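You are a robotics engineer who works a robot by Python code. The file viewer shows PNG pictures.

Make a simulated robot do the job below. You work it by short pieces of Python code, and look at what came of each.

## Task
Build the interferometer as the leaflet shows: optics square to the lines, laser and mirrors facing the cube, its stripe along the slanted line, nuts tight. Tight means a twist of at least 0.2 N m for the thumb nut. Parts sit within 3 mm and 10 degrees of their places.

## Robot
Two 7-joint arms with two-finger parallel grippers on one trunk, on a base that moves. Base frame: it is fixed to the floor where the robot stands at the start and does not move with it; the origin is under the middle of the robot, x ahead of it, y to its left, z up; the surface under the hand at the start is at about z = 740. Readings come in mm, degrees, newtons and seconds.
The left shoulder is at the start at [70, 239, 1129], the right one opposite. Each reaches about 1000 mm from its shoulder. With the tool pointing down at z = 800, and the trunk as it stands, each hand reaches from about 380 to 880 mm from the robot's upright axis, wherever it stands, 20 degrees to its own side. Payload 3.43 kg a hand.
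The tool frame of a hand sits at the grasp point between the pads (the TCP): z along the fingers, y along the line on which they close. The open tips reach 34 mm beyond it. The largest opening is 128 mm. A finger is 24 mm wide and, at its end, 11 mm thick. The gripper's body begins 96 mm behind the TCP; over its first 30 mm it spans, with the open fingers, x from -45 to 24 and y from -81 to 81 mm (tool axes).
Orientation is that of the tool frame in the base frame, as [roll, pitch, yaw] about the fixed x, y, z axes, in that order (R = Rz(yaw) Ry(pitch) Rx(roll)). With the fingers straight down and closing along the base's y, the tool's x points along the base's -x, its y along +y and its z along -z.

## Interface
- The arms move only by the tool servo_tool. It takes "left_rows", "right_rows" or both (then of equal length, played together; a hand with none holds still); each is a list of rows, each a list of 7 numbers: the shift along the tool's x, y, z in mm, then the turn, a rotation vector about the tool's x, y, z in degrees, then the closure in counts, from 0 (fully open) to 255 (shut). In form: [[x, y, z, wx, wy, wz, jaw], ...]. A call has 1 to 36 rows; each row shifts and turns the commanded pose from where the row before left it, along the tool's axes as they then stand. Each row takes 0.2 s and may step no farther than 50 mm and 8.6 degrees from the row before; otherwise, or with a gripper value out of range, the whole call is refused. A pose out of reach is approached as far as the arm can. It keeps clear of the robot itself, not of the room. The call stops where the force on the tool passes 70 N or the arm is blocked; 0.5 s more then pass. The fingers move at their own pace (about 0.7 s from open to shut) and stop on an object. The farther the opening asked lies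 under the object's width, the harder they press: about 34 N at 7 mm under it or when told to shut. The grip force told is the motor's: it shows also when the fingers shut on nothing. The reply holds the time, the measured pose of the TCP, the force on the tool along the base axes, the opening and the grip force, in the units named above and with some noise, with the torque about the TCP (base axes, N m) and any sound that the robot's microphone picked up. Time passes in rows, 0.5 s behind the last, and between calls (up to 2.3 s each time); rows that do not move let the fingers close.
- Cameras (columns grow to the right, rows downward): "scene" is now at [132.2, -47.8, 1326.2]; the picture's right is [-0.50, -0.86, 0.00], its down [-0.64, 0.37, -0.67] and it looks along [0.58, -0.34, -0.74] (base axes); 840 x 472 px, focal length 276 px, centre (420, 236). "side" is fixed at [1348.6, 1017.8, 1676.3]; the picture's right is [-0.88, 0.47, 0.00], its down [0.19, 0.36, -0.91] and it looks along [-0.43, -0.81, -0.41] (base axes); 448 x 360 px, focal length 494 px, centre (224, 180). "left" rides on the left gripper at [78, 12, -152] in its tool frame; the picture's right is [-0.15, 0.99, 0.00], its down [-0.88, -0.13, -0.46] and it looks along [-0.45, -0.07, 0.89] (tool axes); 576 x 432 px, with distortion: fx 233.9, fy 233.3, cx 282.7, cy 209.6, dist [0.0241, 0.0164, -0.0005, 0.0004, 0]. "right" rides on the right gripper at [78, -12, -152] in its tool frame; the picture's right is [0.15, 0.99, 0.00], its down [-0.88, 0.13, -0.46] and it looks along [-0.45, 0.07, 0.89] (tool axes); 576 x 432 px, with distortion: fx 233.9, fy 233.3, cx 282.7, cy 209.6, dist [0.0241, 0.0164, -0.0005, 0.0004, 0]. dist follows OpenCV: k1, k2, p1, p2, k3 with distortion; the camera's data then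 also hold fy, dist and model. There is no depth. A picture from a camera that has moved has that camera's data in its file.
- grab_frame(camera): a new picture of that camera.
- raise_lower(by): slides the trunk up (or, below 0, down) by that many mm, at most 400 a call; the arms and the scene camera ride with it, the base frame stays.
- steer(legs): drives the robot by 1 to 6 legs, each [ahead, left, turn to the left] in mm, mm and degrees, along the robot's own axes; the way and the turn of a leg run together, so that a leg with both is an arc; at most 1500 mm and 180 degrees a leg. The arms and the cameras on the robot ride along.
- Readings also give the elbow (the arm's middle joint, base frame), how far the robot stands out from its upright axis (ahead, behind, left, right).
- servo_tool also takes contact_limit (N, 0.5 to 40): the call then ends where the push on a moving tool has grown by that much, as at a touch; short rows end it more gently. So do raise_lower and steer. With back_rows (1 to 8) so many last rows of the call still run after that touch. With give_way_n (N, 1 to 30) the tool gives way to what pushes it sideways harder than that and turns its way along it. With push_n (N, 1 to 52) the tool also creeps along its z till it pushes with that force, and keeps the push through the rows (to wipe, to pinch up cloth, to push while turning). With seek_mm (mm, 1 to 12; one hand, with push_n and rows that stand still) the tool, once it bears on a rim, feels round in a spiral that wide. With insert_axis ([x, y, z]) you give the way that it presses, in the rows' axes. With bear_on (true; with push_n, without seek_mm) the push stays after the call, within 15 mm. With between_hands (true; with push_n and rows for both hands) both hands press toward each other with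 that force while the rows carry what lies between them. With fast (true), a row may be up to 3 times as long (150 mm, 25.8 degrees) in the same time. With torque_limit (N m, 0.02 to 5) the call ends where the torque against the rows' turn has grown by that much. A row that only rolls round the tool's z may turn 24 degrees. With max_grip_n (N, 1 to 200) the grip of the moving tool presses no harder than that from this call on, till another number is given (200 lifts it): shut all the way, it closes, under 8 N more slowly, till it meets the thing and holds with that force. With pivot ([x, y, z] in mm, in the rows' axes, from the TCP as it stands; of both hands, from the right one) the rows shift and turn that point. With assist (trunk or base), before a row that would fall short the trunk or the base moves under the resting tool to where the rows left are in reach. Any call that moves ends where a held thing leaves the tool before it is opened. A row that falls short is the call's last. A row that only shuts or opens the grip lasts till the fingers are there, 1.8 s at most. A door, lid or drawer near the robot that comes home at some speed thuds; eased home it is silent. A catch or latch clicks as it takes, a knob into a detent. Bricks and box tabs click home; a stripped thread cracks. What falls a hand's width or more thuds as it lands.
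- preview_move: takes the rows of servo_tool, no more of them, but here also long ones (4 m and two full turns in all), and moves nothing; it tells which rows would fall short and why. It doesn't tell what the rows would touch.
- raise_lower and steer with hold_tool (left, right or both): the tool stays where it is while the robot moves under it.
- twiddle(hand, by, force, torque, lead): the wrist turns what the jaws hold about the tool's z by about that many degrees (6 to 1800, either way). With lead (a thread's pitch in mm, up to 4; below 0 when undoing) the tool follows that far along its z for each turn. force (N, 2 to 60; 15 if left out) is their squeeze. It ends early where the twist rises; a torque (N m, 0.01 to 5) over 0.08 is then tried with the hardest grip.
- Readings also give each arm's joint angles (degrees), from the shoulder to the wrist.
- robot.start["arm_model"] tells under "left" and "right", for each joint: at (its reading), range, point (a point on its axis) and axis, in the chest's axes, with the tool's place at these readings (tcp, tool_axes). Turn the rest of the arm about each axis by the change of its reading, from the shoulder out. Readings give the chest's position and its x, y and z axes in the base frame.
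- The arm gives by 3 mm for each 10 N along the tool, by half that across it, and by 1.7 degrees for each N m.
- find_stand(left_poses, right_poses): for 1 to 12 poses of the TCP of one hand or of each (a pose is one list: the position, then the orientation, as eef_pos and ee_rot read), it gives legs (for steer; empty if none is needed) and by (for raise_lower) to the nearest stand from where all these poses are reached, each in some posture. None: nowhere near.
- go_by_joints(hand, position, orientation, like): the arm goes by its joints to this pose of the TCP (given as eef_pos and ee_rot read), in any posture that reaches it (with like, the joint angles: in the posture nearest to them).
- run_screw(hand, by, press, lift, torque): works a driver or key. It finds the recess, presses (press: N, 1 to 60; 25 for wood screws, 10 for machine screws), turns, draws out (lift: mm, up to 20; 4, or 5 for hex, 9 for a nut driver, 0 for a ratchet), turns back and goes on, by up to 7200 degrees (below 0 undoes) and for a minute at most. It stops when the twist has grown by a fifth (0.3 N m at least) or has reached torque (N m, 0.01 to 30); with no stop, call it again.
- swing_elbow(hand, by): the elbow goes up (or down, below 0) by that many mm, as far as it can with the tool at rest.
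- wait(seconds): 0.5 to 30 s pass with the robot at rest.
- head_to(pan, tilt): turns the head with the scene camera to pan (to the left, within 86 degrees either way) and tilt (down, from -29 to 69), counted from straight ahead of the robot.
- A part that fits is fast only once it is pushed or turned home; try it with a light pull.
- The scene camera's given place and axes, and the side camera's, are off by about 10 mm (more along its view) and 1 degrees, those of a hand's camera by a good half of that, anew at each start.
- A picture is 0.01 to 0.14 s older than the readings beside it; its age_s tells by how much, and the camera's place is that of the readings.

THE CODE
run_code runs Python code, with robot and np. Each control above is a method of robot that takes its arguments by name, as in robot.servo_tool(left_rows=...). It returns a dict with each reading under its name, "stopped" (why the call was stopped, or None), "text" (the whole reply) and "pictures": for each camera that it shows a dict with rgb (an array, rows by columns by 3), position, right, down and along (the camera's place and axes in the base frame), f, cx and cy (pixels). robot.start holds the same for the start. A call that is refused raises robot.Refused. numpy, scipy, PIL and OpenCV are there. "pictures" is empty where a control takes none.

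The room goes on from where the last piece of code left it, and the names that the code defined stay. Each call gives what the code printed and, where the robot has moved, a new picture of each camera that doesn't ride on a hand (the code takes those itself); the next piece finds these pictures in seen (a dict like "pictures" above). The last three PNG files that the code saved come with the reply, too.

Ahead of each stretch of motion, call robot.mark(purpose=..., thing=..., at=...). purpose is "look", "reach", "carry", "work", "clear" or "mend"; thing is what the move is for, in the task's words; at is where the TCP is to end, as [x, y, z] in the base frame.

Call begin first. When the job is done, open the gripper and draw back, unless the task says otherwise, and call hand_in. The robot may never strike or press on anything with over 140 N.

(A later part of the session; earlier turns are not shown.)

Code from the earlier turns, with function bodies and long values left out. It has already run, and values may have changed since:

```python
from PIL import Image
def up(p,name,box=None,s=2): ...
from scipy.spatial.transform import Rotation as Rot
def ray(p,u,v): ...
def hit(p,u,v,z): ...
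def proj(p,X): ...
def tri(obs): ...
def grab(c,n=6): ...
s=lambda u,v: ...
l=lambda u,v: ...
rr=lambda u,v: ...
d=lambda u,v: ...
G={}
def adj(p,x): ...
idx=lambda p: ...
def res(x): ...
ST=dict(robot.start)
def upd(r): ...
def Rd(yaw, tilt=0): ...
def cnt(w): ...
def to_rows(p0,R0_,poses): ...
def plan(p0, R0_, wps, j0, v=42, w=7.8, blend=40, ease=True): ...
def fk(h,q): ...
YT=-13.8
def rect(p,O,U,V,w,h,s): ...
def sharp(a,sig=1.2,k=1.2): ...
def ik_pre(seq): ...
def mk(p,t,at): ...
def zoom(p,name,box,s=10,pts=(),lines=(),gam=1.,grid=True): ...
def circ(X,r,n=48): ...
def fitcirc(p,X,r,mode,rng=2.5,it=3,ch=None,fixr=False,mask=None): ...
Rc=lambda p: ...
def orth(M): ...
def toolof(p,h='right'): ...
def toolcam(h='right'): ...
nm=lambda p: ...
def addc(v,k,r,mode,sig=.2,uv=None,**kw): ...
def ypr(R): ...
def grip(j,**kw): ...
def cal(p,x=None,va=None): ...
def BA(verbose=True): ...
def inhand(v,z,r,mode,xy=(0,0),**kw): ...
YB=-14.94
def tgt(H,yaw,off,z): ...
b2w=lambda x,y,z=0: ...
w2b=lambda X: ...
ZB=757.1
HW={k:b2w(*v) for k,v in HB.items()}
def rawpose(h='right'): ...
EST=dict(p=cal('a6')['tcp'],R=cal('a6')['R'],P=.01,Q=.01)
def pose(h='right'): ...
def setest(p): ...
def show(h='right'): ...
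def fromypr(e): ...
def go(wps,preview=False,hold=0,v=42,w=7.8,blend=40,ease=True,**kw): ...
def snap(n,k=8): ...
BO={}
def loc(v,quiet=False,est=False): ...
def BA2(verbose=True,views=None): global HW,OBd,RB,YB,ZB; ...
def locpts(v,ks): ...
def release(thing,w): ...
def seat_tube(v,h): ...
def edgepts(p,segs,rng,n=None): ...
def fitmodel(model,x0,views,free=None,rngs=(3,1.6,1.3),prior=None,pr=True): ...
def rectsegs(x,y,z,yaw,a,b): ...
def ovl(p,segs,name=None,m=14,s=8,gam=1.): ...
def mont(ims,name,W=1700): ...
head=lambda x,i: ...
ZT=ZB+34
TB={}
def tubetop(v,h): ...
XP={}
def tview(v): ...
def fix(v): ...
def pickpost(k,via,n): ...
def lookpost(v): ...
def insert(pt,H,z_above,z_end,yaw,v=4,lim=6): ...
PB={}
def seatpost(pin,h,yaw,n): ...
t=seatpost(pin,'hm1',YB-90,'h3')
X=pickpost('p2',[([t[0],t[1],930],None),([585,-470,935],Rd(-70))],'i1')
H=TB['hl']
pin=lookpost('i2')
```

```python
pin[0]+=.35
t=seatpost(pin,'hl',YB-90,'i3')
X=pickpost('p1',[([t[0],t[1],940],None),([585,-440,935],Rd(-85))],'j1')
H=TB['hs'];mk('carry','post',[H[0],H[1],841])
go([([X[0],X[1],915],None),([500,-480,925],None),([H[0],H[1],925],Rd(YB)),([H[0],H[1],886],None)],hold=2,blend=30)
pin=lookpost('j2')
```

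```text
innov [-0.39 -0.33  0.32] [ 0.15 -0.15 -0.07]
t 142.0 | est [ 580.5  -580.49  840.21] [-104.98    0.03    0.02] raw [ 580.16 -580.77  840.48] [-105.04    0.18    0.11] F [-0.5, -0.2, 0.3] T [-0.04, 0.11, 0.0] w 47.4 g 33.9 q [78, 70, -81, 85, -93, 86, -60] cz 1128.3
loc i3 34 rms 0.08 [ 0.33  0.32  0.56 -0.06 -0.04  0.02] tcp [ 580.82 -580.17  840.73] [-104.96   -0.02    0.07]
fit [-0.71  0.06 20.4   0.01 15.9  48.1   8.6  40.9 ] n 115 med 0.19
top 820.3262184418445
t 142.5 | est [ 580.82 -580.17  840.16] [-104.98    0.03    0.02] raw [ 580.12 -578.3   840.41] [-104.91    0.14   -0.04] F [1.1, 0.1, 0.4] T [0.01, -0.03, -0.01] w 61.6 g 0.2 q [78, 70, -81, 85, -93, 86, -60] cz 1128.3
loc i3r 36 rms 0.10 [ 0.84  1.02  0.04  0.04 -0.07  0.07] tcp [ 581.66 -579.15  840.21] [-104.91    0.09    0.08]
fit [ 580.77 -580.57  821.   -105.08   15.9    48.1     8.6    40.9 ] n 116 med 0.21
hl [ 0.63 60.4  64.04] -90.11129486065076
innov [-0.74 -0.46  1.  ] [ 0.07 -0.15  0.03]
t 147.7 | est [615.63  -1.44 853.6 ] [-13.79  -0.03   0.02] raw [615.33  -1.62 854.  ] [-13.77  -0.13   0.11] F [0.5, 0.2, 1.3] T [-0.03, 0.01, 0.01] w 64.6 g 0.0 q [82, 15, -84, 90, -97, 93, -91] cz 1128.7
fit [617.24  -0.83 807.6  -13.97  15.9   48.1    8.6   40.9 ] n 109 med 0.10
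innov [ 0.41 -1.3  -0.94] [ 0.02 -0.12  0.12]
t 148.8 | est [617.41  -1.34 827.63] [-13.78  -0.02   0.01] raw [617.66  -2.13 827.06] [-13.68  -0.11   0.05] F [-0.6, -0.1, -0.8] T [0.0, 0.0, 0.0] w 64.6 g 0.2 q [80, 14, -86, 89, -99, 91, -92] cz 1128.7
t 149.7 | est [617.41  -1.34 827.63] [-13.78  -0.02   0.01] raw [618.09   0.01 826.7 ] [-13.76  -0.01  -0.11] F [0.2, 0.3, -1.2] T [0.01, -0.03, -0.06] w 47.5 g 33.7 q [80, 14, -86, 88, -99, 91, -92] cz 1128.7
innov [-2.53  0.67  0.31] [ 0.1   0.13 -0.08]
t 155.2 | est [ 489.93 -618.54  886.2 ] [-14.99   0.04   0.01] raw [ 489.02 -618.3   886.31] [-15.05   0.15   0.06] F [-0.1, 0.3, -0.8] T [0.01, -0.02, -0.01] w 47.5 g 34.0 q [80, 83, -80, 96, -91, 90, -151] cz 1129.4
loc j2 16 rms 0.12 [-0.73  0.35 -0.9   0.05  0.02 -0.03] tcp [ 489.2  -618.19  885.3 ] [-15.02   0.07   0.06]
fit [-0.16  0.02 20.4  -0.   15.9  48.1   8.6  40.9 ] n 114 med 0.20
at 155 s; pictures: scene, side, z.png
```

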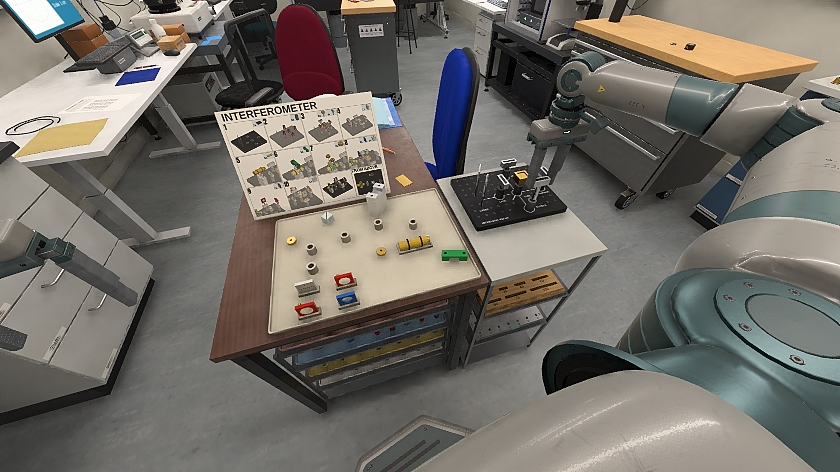

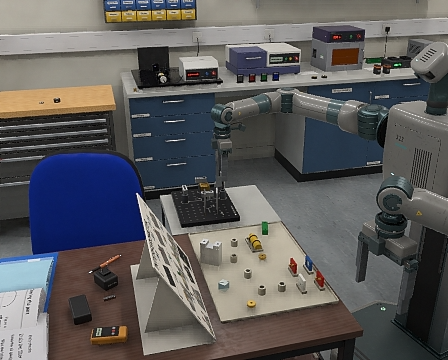

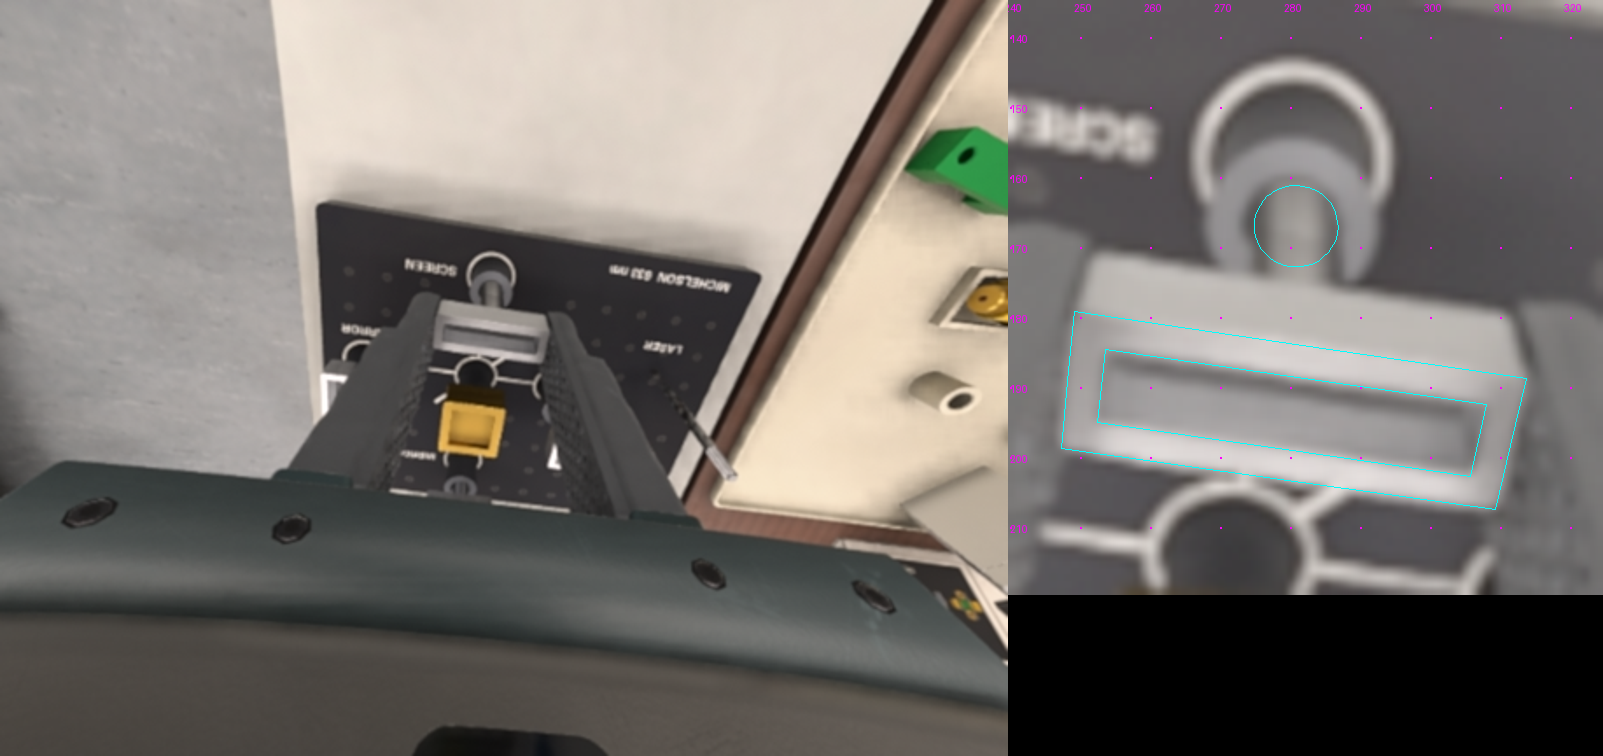

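```python
t=seatpost(pin,'hs',YB,'j3')
print(tri([(cal('d2'),884/2-.5,438/2-.5),(cal('i2'),452/1.75-.5,144/1.75-.5),(cal('g2'),967/1.75-.5,83/1.75-.5)]))
print(tri([(cal('d2'),817/2-.5,594/2-.5),(cal('i2'),590/1.75-.5,169/1.75-.5),(cal('g2'),861/1.75-.5,248/1.75-.5)]))
S1_=tri([(cal('d2'),884/2-.5,438/2-.5),(cal('i2'),452/1.75-.5,144/1.75-.5),(cal('g2'),967/1.75-.5,83/1.75-.5)])[0]
S2_=tri([(cal('d2'),817/2-.5,594/2-.5),(cal('i2'),590/1.75-.5,169/1.75-.5),(cal('g2'),861/1.75-.5,248/1.75-.5)])[0]
print(w2b(S1_),w2b(S2_))
ims=[]
for v in('d2','i2','i3r','f4'):
    for S in(S1_,S2_):
        p=cal(v);u=proj(p,S)[0].astype(int)
        ims.append(zoom(p,None,(u[0]-22,u[1]-22,u[0]+13,u[1]+13),12,lines=[proj(p,circ(S,3)),proj(p,[S,[S[0],S[1],ZB]])]))
mont(ims,'z.png')
```

```text
innov [2.59 0.67 0.58] [ 0.11  0.03 -0.08]
t 158.2 | est [ 491.75 -618.85  840.24] [-14.98   0.01   0.02] raw [ 493.98 -618.27  840.74] [-15.05   0.06   0.1 ] F [-0.3, 0.3, -1.0] T [0.02, 0.0, 0.0] w 47.5 g 33.4 q [76, 82, -81, 95, -92, 84, -152] cz 1129.4
loc j3 14 rms 0.11 [ 0.84 -0.23  0.24  0.07 -0.01 -0.06] tcp [ 492.6  -619.08  840.4 ] [-15.05   0.02   0.09]
fit [-0.18  0.02 20.4  -0.07 15.9  48.1   8.6  40.9 ] n 115 med 0.21
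top 820.0033099990726
t 158.7 | est [ 492.6  -619.08  840.16] [-14.98   0.01   0.02] raw [ 493.59 -619.03  840.8 ] [-15.08   0.17   0.1 ] F [-0.7, -0.2, 0.7] T [0.01, -0.02, 0.0] w 61.4 g 0.1 q [76, 82, -81, 95, -92, 84, -152] cz 1129.4
loc j3r 13 rms 0.08 [ 0.2  -0.18  0.88  0.11  0.13 -0.09] tcp [ 492.8  -619.26  841.05] [-15.07   0.17   0.09]
fit [ 492.   -618.86  821.    -15.1    15.9    48.1     8.6    40.9 ] n 116 med 0.19
hs [-75.23   0.48  64.04] -0.13027432065828748
(array([ 575.05, -506.75,  869.11]), [0.28, 0.32, 0.39])
(array([ 621.28, -519.36,  869.16]), [0.4, 0.27, 0.42])
[-23.95 130.24 112.15] [ 23.96 130.   112.2 ]
at 159 s; pictures: scene, side, z.png
```

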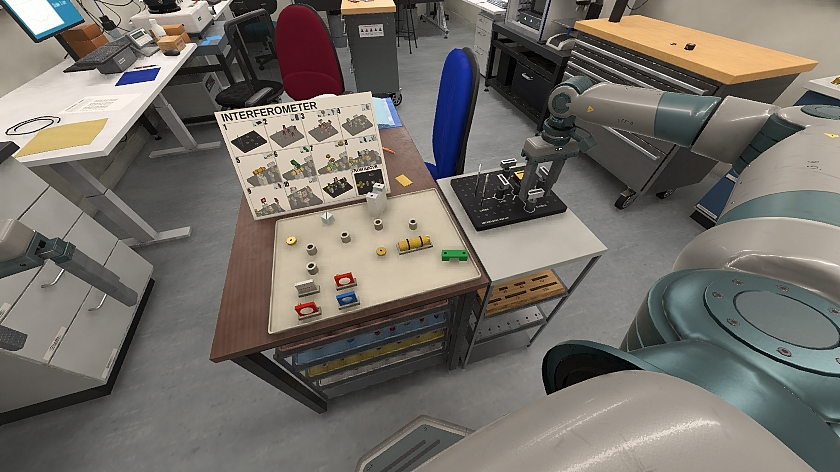

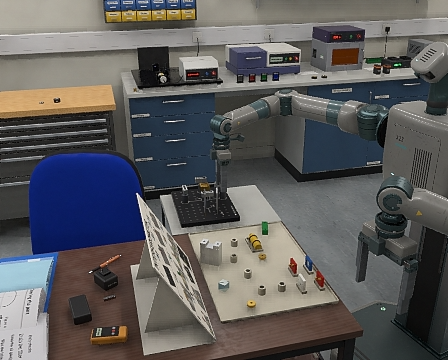

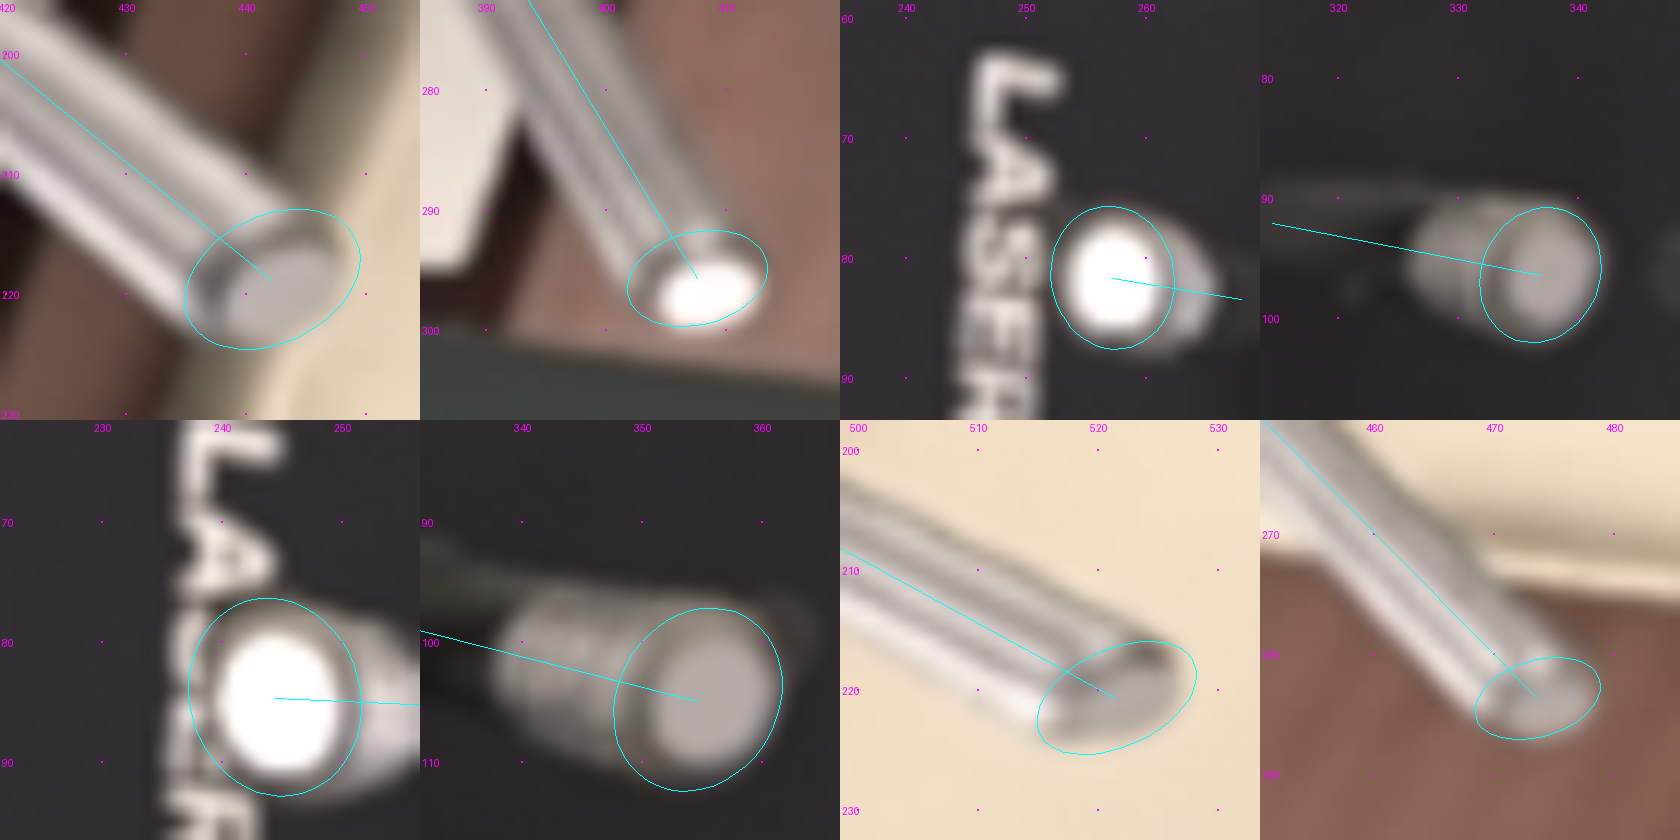

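```python
STUD=[b2w(-24,130.05,112.5),b2w(24,130.05,112.5)];SM=b2w(0,130.05,112.5)
t,R=pose();X=(G['v1']+G['v2'])/2+[1,-.5,0];print(G['v1'],G['v2'])
mk('reach','V-block',[X[0],X[1],821])
go([([t[0],t[1],895],None),([505,-480,905],None),([X[0],X[1],905],Rd(-49),cnt(46)),([X[0],X[1],865],None)],hold=1,blend=30)
p=snap('k1')
A=[fitcirc(p,np.r_[G[k][:2],817.5],4,1,rng=3.5) for k in('v1','v2')];print(A)
mont([Image.fromarray(p['rgb']).resize((1008,756),Image.BICUBIC),zoom(p,None,(235,120,330,235),7,lines=[proj(p,circ(a[0],a[1])) for a in A])],'z.png')
```

```text
[ 719.64 -219.92  816.67] [ 750.67 -255.28  816.67]
innov [-0.09  0.4   0.34] [ 0.03 -0.16  0.1 ]
t 163.3 | est [ 736.1  -237.86  865.2 ] [-48.98  -0.02   0.03] raw [ 736.07 -237.71  865.34] [-48.9   -0.08   0.14] F [0.4, -1.0, -0.1] T [-0.06, 0.02, 0.0] w 47.7 g 0.0 q [84, 30, -82, 71, -96, 92, -90] cz 1127.8
[(array([ 720.99, -220.96,  817.5 ]), np.float64(3.525989073459601), 0.108312121897572, array([284.17, 154.38])), (array([ 752.15, -257.41,  817.5 ]), np.float64(3.451650099513654), 0.05759159372988054, array([275.28, 206.41]))]
at 163 s; pictures: scene, side, z.png
```

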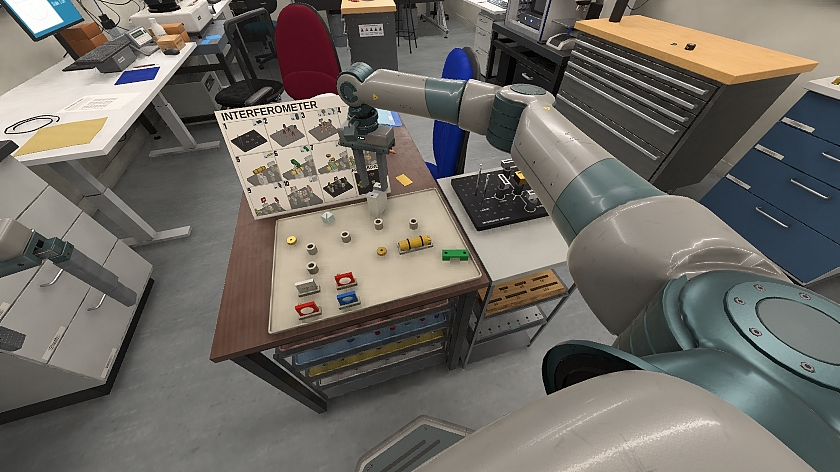

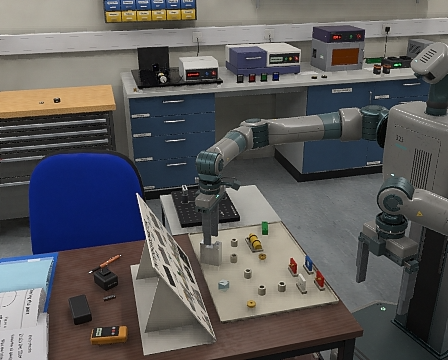

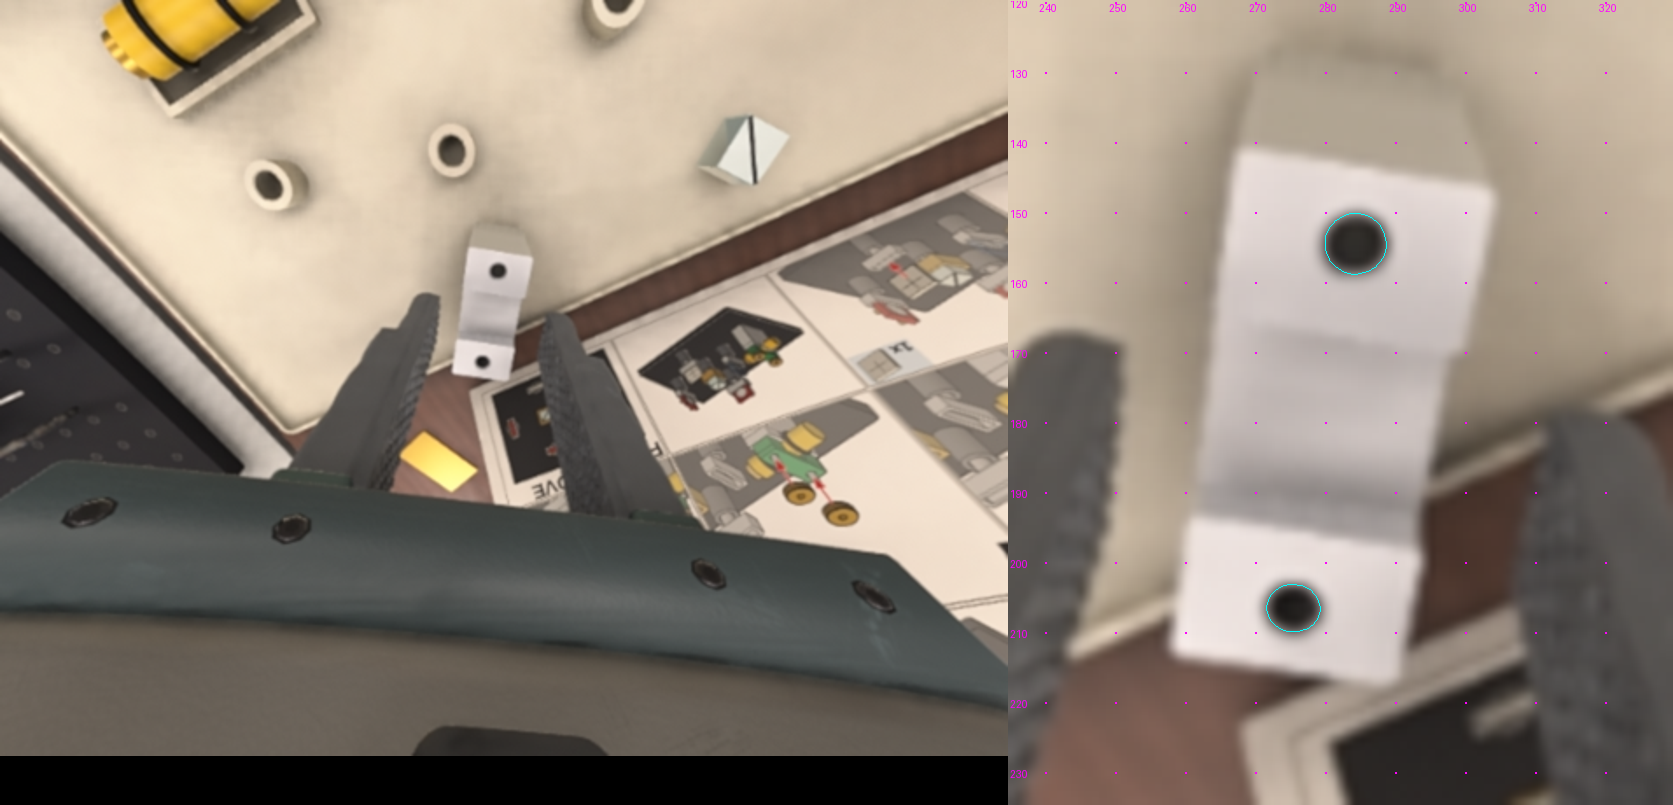

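```python
X=(A[0][0]+A[1][0])/2;yv=np.degrees(np.arctan2(*(A[1][0]-A[0][0])[1::-1]))
go([([X[0],X[1],856],Rd(yv)),([X[0],X[1],820],None)],v=22)
snap('k1b');grip(255);snap('k1g')
mk('carry','V-block',[SM[0],SM[1],836])
go([([X[0],X[1],900],None),([650,-400,980],Rd(-28)),([SM[0],SM[1],980],Rd(YB)),([SM[0],SM[1],957],None)],hold=2,blend=30)
p=fix('k2')
def twoholes(v,z,r,axis=0):
    tc=tview(v)
    for it in range(2):
        A=[fitcirc(tc,np.r_[np.roll([s*24,0],axis),z],r,1) for s in(1,-1)]
        d=np.linalg.norm(A[0][0]-A[1][0]);print(z,A[0][:3],A[1][:3],d)
        if it==0:z=tc['position'][2]+(z-tc['position'][2])*48/d
    return A
for v in('k1b','k1g','k2'):A=twoholes(v,2.5,3.6)
tc=tview('k2');c=(A[0][0]+A[1][0])/2
L=[proj(tc,np.linspace(a,b,3)) for z in(c[2],c[2]+76.5) for a,b in rectsegs(c[0],c[1],z,0,68,30)]
mont([Image.fromarray(p['rgb']).resize((1008,756),Image.BICUBIC),zoom(p,None,(235,120,330,250),7,lines=L)],'z.png')
```

```text
innov [ 1.   -0.69  0.31] [ 0.06 -0.06 -0.04]
t 164.5 | est [ 736.98 -239.46  820.13] [-49.49   0.     0.02] raw [ 737.57 -239.87  820.31] [-49.52   0.01   0.09] F [-0.2, 0.1, 0.1] T [0.0, -0.01, 0.0] w 47.7 g 0.1 q [80, 30, -83, 70, -98, 88, -90] cz 1127.8
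t 165.0 | est [ 736.98 -239.46  820.13] [-49.49   0.     0.02] raw [ 737.67 -239.77  820.21] [-49.52   0.01   0.08] F [1.1, 0.1, 0.3] T [0.04, -0.03, 0.03] w 30.0 g 34.7 q [80, 30, -83, 70, -98, 88, -90] cz 1127.8
innov [-0.59  0.39 -1.11] [-0.24 -0.11 -0.04]
t 168.9 | est [ 597.77 -512.87  956.29] [-14.98  -0.04  -0.05] raw [ 597.56 -512.73  955.89] [-15.01  -0.17  -0.2 ] F [0.2, 0.1, -3.3] T [0.0, 0.03, 0.04] w 30.0 g 34.1 q [88, 65, -77, 89, -90, 101, -140] cz 1127.6
loc k2 20 rms 0.11 [-0.57  0.22  0.43 -0.1   0.11 -0.03] tcp [ 597.2  -512.65  956.72] [-15.01   0.04  -0.17]
2.5 (array([24.39, -0.11,  2.5 ]), np.float64(3.5106375465876987), 0.07512738516535755) (array([-23.88,   0.09,   2.5 ]), np.float64(3.71777507754402), 0.09842274227794623) 48.27779407106012
1.6755533528555873 (array([24.66, -0.17,  1.68]), np.float64(3.490592113918181), 0.07512215522746835) (array([-23.34,   0.04,   1.68]), np.float64(3.698352672044672), 0.0991315269479709) 48.00530057380809
2.5 (array([24.48, -0.19,  2.5 ]), np.float64(3.450148223458746), 0.05104929593719065) (array([-23.8,  -0.1,   2.5]), np.float64(3.7283067866378934), 0.07414591900924417) 48.281647833488165
1.6641827451718711 (array([24.74, -0.25,  1.66]), np.float64(3.4328815535814496), 0.05657646886325973) (array([-23.25,  -0.15,   1.66]), np.float64(3.7083027561268738), 0.0760244536277932) 47.99862990159126
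2.5 (array([24.55, -0.23,  2.5 ]), np.float64(3.512356832516877), 0.10237533259649267) (array([-23.32,  -0.13,   2.5 ]), np.float64(3.3268271208460756), 0.14945492806531613) 47.86630653423411
2.9001909523609584 (array([24.43, -0.21,  2.9 ]), np.float64(3.5223141582148134), 0.12713217719307224) (array([-23.57,  -0.11,   2.9 ]), np.float64(3.332866372923059), 0.1551235261728534) 47.998287976177515
at 169 s; pictures: scene, side, z.png
```

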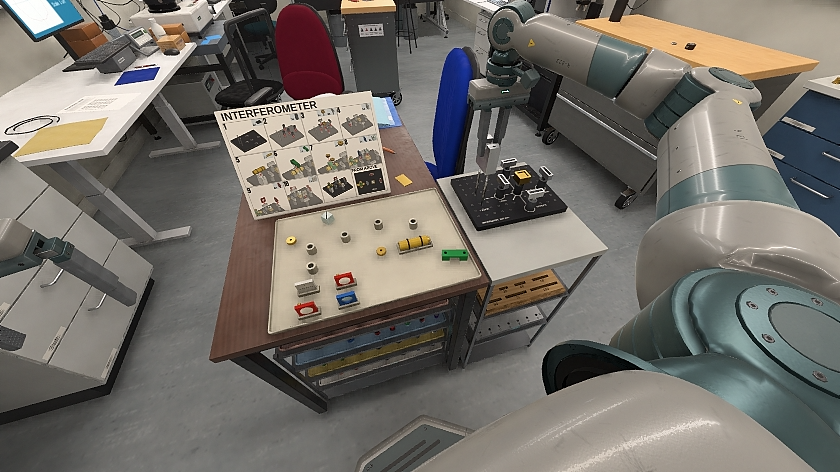

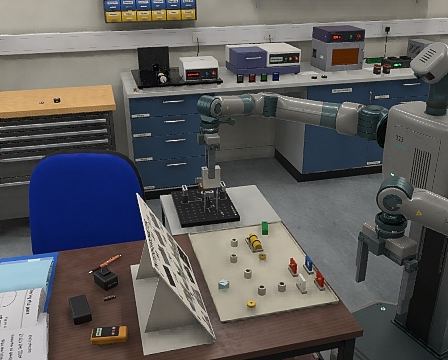

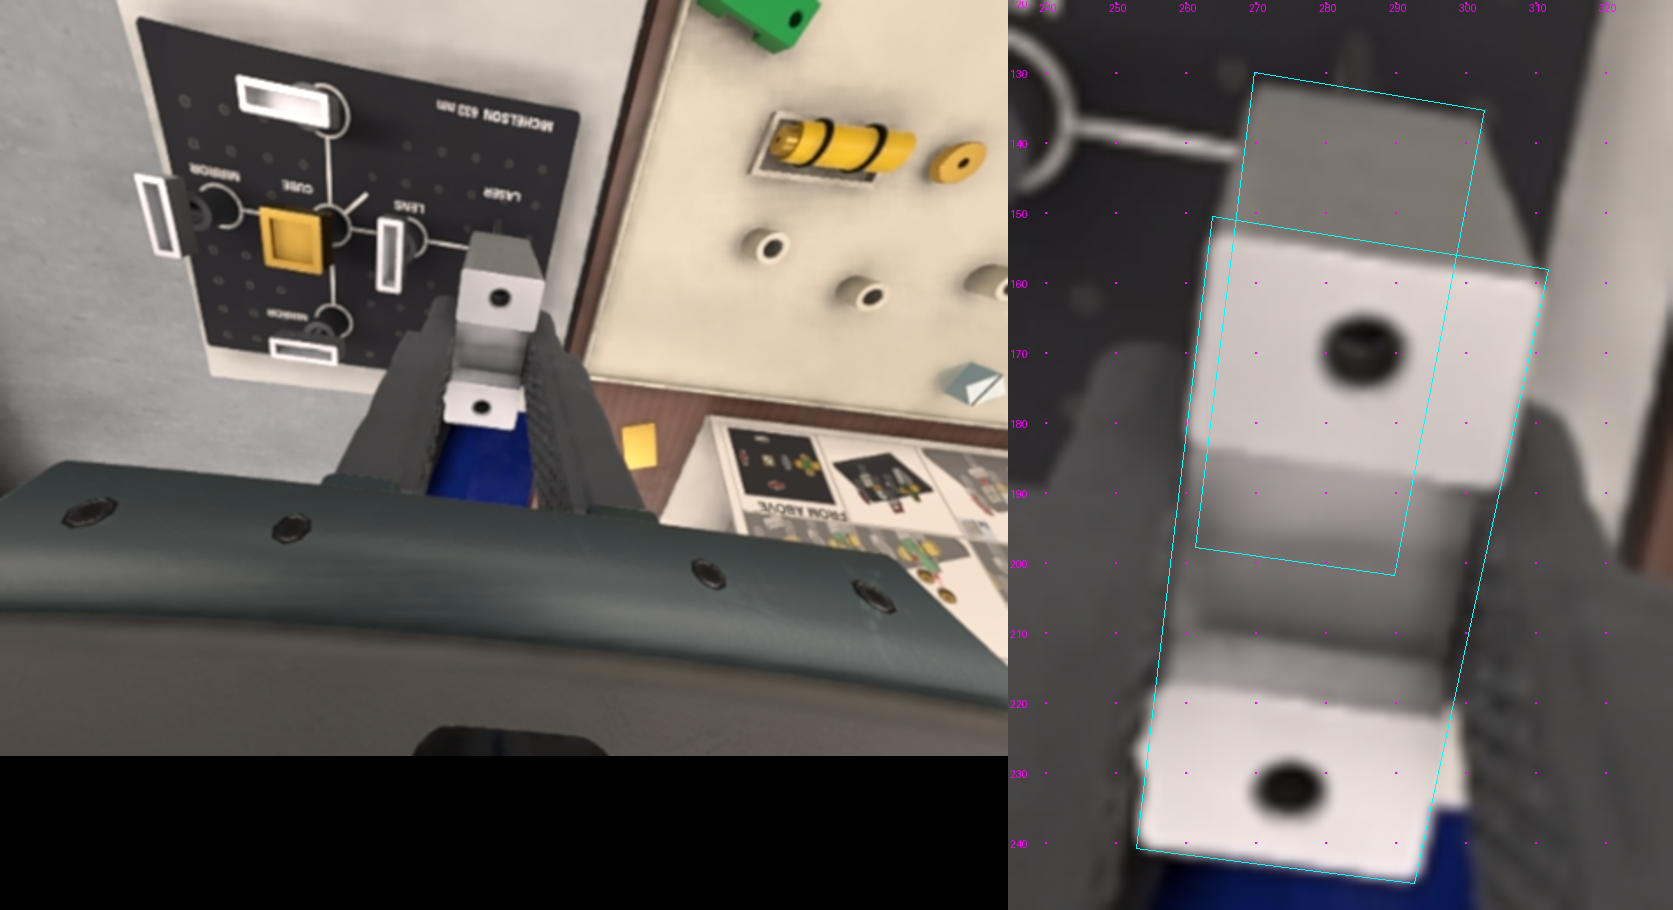

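```python
insert([.5,-.12,79],SM,SM[2]+3,ZB-1.5,YB,v=5,lim=9)
snap('k3');p=loc('k3');BO.pop('k3',None);print('bottom',p['tcp'][2]-79-ZB)
up(p,'r.png',s=2)
```

```text
innov [ 1.3  -0.02  2.8 ] [ 0.3  -0.15 -0.08]
t 174.6 | est [ 599.02 -513.14  835.23] [-14.99  -0.01   0.06] raw [ 599.96 -513.16  837.27] [-15.05  -0.07   0.33] F [-0.3, 0.5, -0.7] T [-0.04, 0.14, -0.03] w 30.0 g 33.9 q [78, 65, -81, 89, -94, 87, -141] cz 1129.2
loc k3 23 rms 0.09 [-0.05 -0.29  1.81  0.21 -0.    0.01] tcp [ 598.96 -513.44  836.27] [-14.98   0.04   0.27]
bottom 0.3111604661221463
at 175 s; pictures: scene, side, r.png
```

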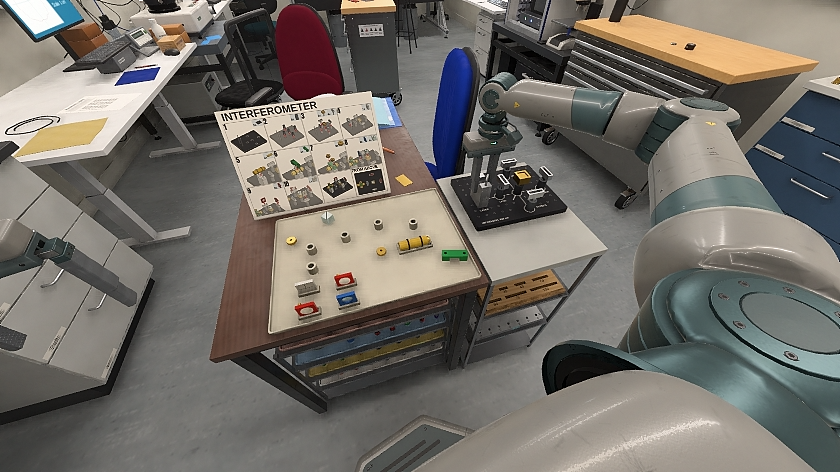

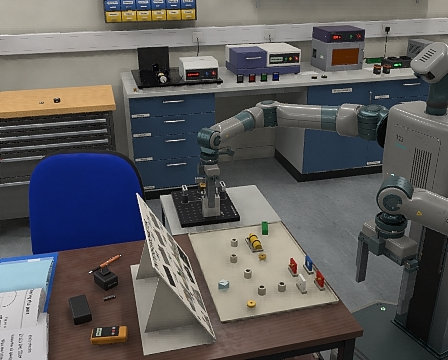

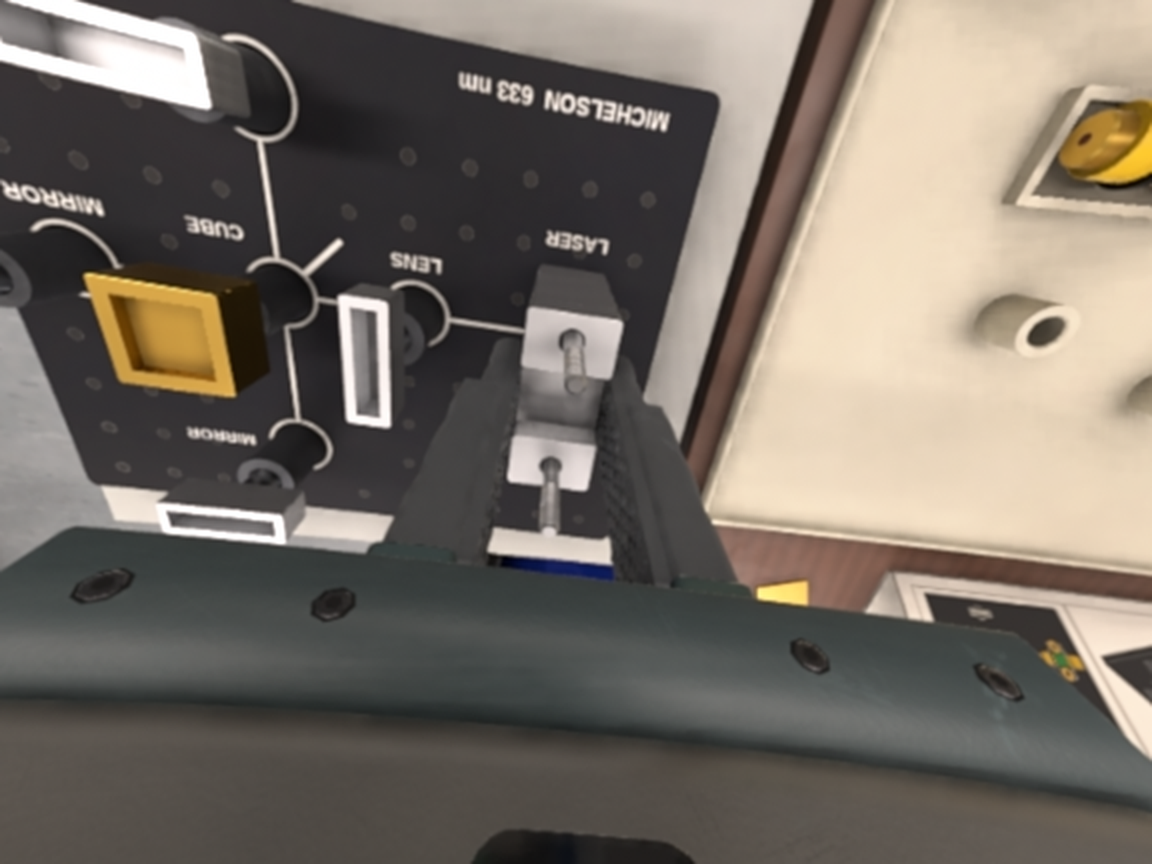

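```python
t=release('V-block',46);snap('k4');loc('k4')
def laserlines(p,c,yaw,prof):
    R=Rot.from_euler('z',yaw,degrees=True);t=np.linspace(0,2*np.pi,40)
    return [proj(p,c+R.apply(np.c_[r*np.cos(t),0*t+y,r*np.sin(t)])) for y,r in prof]
ap,e=tri([(cal('k3'),1085/2-.5,139/2-.5),(cal('a2'),714/2-.5,413/2-.5),(cal('j2'),984/1.75-.5,299/1.75-.5)]);print(ap,e)
c=ap+Rot.from_euler('z',YT,degrees=True).apply([0,47,0])
prof=[(-47,8),(-40,11.5),(-19,13.5),(19,13.5),(42,11.5)]
ims=[]
for v in('a2','f1','g1','k1'):
    p=cal(v);L=laserlines(p,c,YT,prof);A=np.concatenate(L);lo=np.maximum(A.min(0)-16,0).astype(int);hi=(A.max(0)+16).astype(int)
    ims.append(zoom(p,None,(*lo,*hi),5,lines=L))
mont(ims,'z.png',1900)
```

```text
t 175.2 | est [ 599.02 -513.14  834.46] [-14.99  -0.01   0.06] raw [ 599.06 -513.99  834.31] [-14.96   0.1    0.23] F [0.3, 0.3, 0.6] T [-0.03, 0.01, 0.0] w 45.9 g 0.0 q [78, 65, -81, 89, -94, 87, -141] cz 1129.1
loc k4 22 rms 0.09 [ 0.13 -0.19  0.61  0.23  0.08  0.02] tcp [ 599.15 -513.33  835.07] [-14.96   0.12   0.26]
[ 543.4  -302.32  755.7 ] [0.47, 0.26, 0.22]
at 175 s; pictures: scene, side, z.png
```

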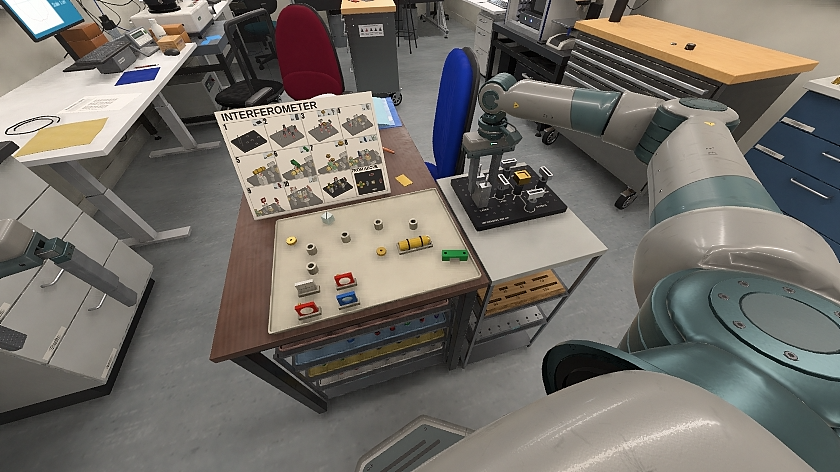

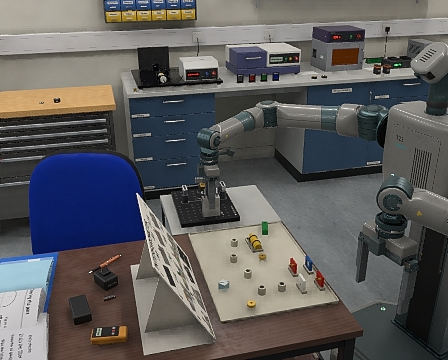

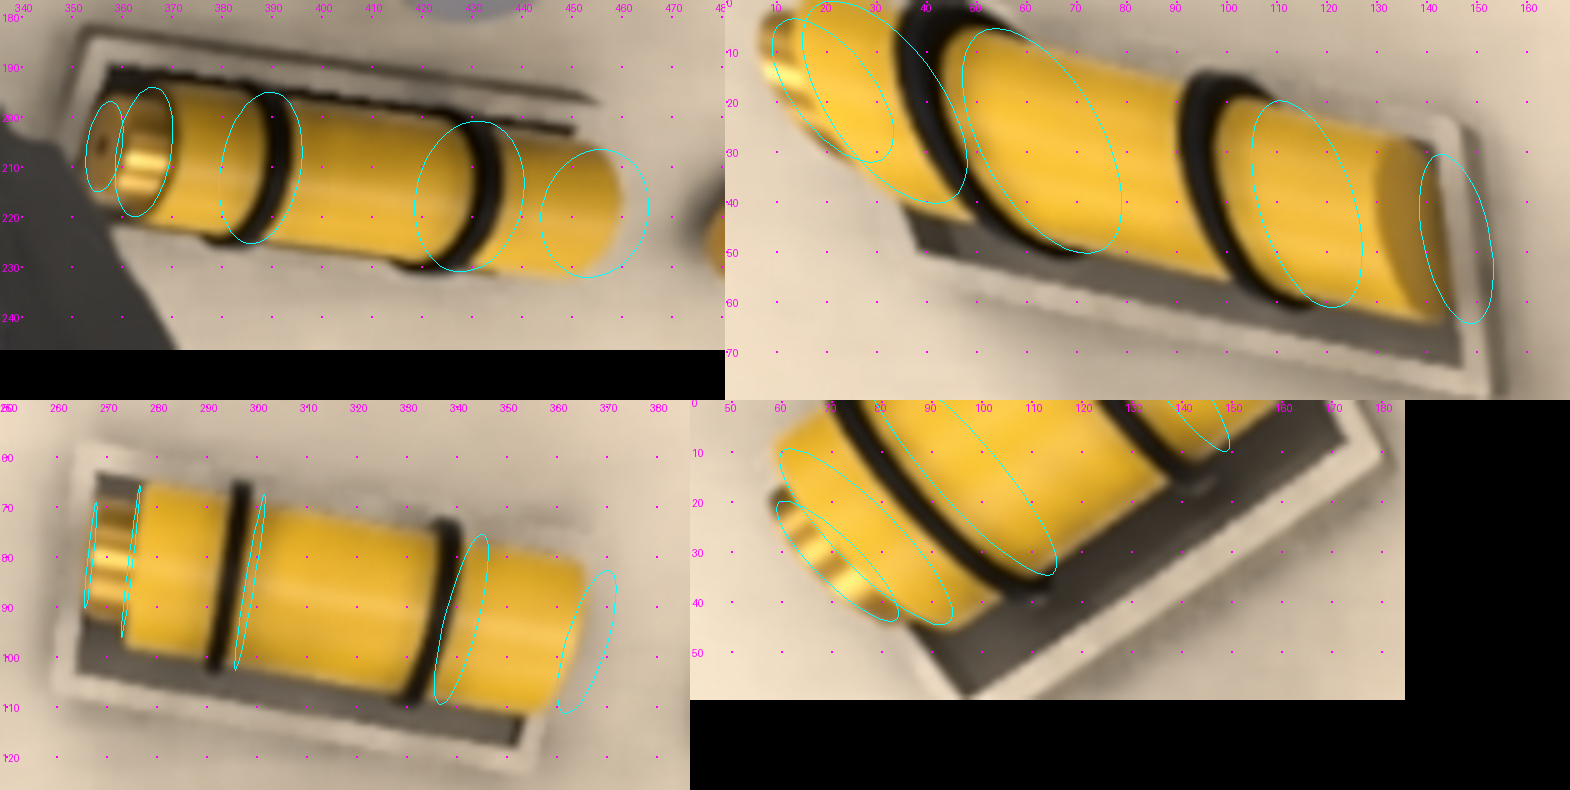

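```python
print('rim',tri([(cal('f1'),153.5,78),(cal('k1'),181,11),(cal('g1'),356.5,123.5)]))
RT=Rot.from_euler('z',YT,degrees=True)
def lasermodel(views):
    def m(x,i):
        c=np.array(x[:3]);R=Rot.from_euler('z',x[3],degrees=True);o=R.inv().apply(views[i]['position']-c)
        d=np.hypot(o[0],o[2]);a=np.arctan2(o[2],o[0]);r=x[4];b=np.arccos(r/d);S=[]
        P=lambda r,t,y:c+R.apply([r*np.cos(t),y,r*np.sin(t)])
        for s in(-1,1):
            for y0,y1 in[(-34,-23),(-13,13),(24,39)]:S.append((P(r,a+s*b,y0),P(r,a+s*b,y1)))
        for y in(-x[5]-1.5,-x[5]+1.5,x[5]-1.5,x[5]+1.5):
            for t in(-.6,-.2,.2):S.append((P(13.7,a+t,y),P(13.7,a+t+.4,y)))
        return S
    return m
vs=[cal(v) for v in('a1','a2','g1','f1')]
xl=fitmodel(lasermodel(vs),[*(ap+RT.apply([0,43,0])),YT,12.5,18.5],vs)
X=xl[:3]+RT.apply([0,-.7,0]);t,R=pose()
mk('reach','laser',[X[0],X[1],783])
go([([t[0],t[1],925],None),([580,-410,915],None),([X[0],X[1],870],Rd(xl[3]),cnt(102)),([X[0],X[1],818],None)],hold=1,blend=20)
p=snap('l1');x=fitmodel(lasermodel([p]),xl,[p],free=[0,1,3])
prof=[(-43,9),(-36,12.5),(-18.5,14),(18.5,14),(41.5,12.5)]
mont([Image.fromarray(p['rgb']).resize((1008,756),Image.BICUBIC),zoom(p,None,(205,135,360,225),5,lines=laserlines(p,x[:3],x[3],prof))],'z.png',1900)
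```

```text
rim (array([ 586.71, -221.02,  749.28]), [1.06, 0.95, 0.62])
fit [ 553.51 -261.83  754.68  -13.71   12.67   17.82] n 317 med 0.20
innov [ 0.38  2.14 -0.55] [ 0.02 -0.11  0.  ]
t 178.6 | est [ 553.55 -261.31  817.69] [-13.71  -0.02   0.01] raw [ 553.72 -260.37  817.45] [-13.71  -0.1    0.05] F [-0.1, -0.3, -1.0] T [-0.04, 0.02, 0.02] w 101.7 g 0.1 q [77, 49, -84, 112, -99, 89, -103] cz 1128.5
fit [ 552.13 -261.64  754.68  -13.88   12.67   17.82] n 70 med 0.17
at 179 s; pictures: scene, side, z.png
```

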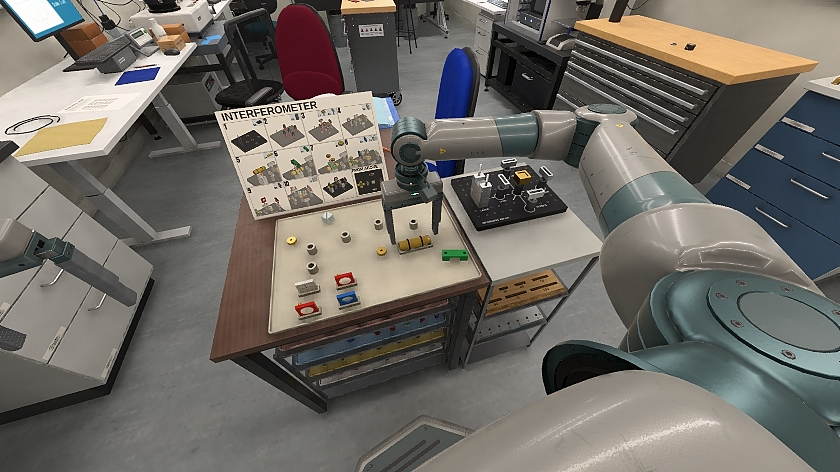

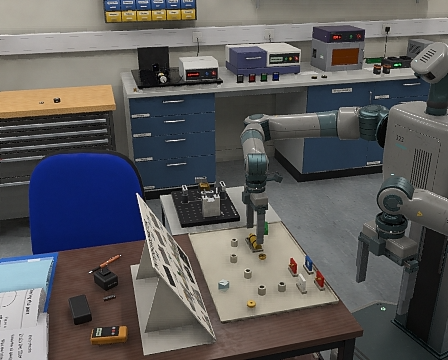

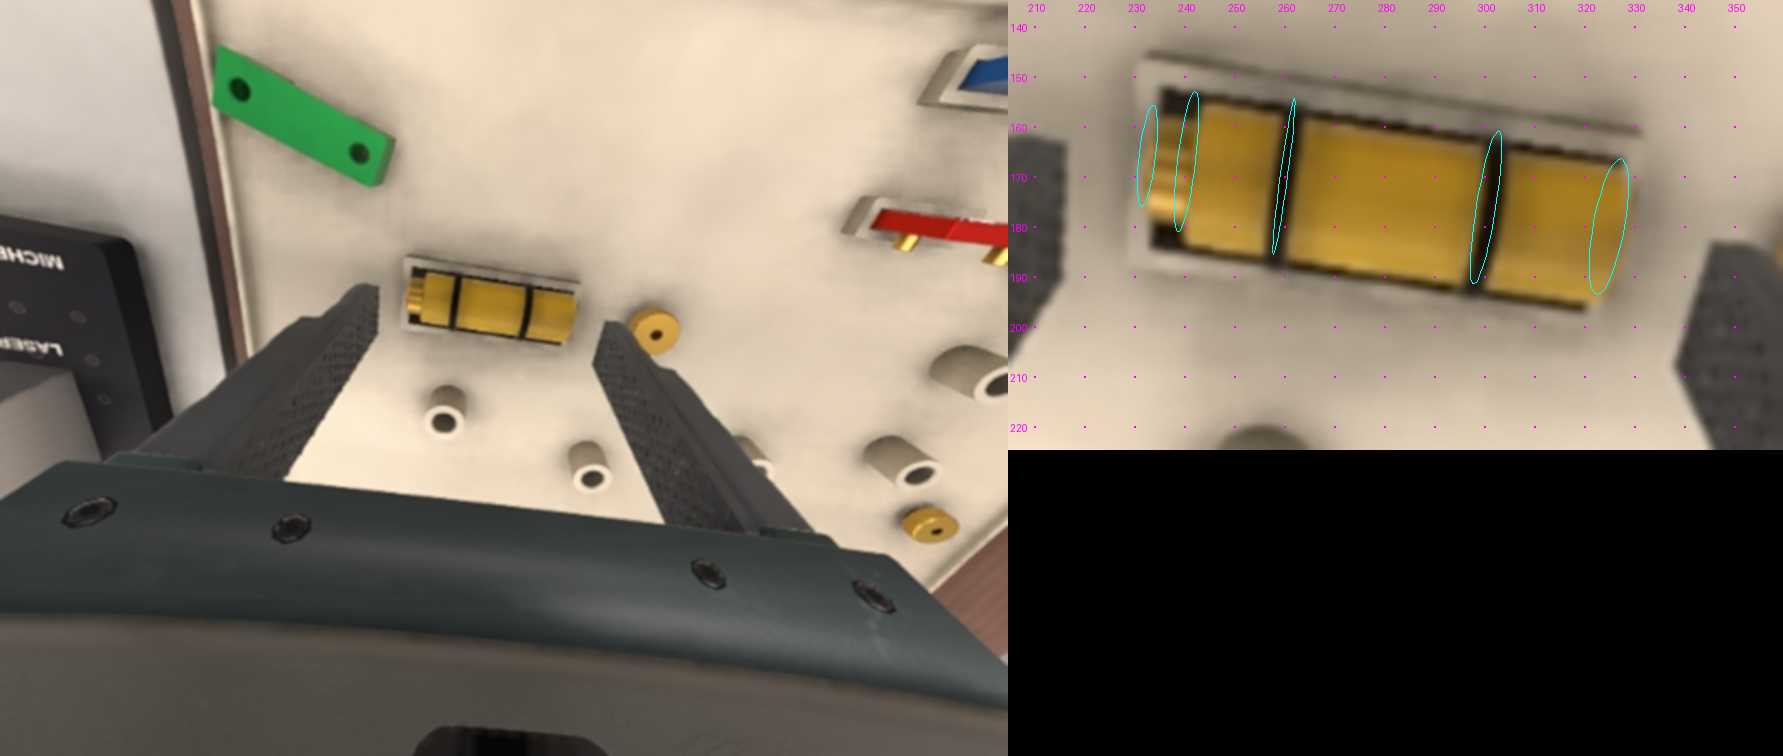

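```python
vs=[cal(v) for v in('l1','f1','k1','k3','a2','k1b')]
def rim(x,i):
    o=rectsegs(*x[:6]);n=rectsegs(*x[:4],*x[6:8])
    return [[n[0],n[2]],[n[2],n[1]],[n[2],n[3],n[1]],[n[3],n[2]],[n[0],n[3]],[n[2]]][i]
xr=fitmodel(rim,[*(xl[:2]),748,YT,38,93,31,86],vs,free=[0,1,2,6,7])
ims=[]
for p in vs[:5]:ims.append(ovl(p,rectsegs(*xr[:4],*xr[6:8]),m=10,s=4))
mont(ims,'z.png')
```

```text
fit [ 555.22 -262.72  748.73  -13.8    38.     93.     29.95   85.18] n 152 med 0.16
at 179 s; pictures: z.png
```

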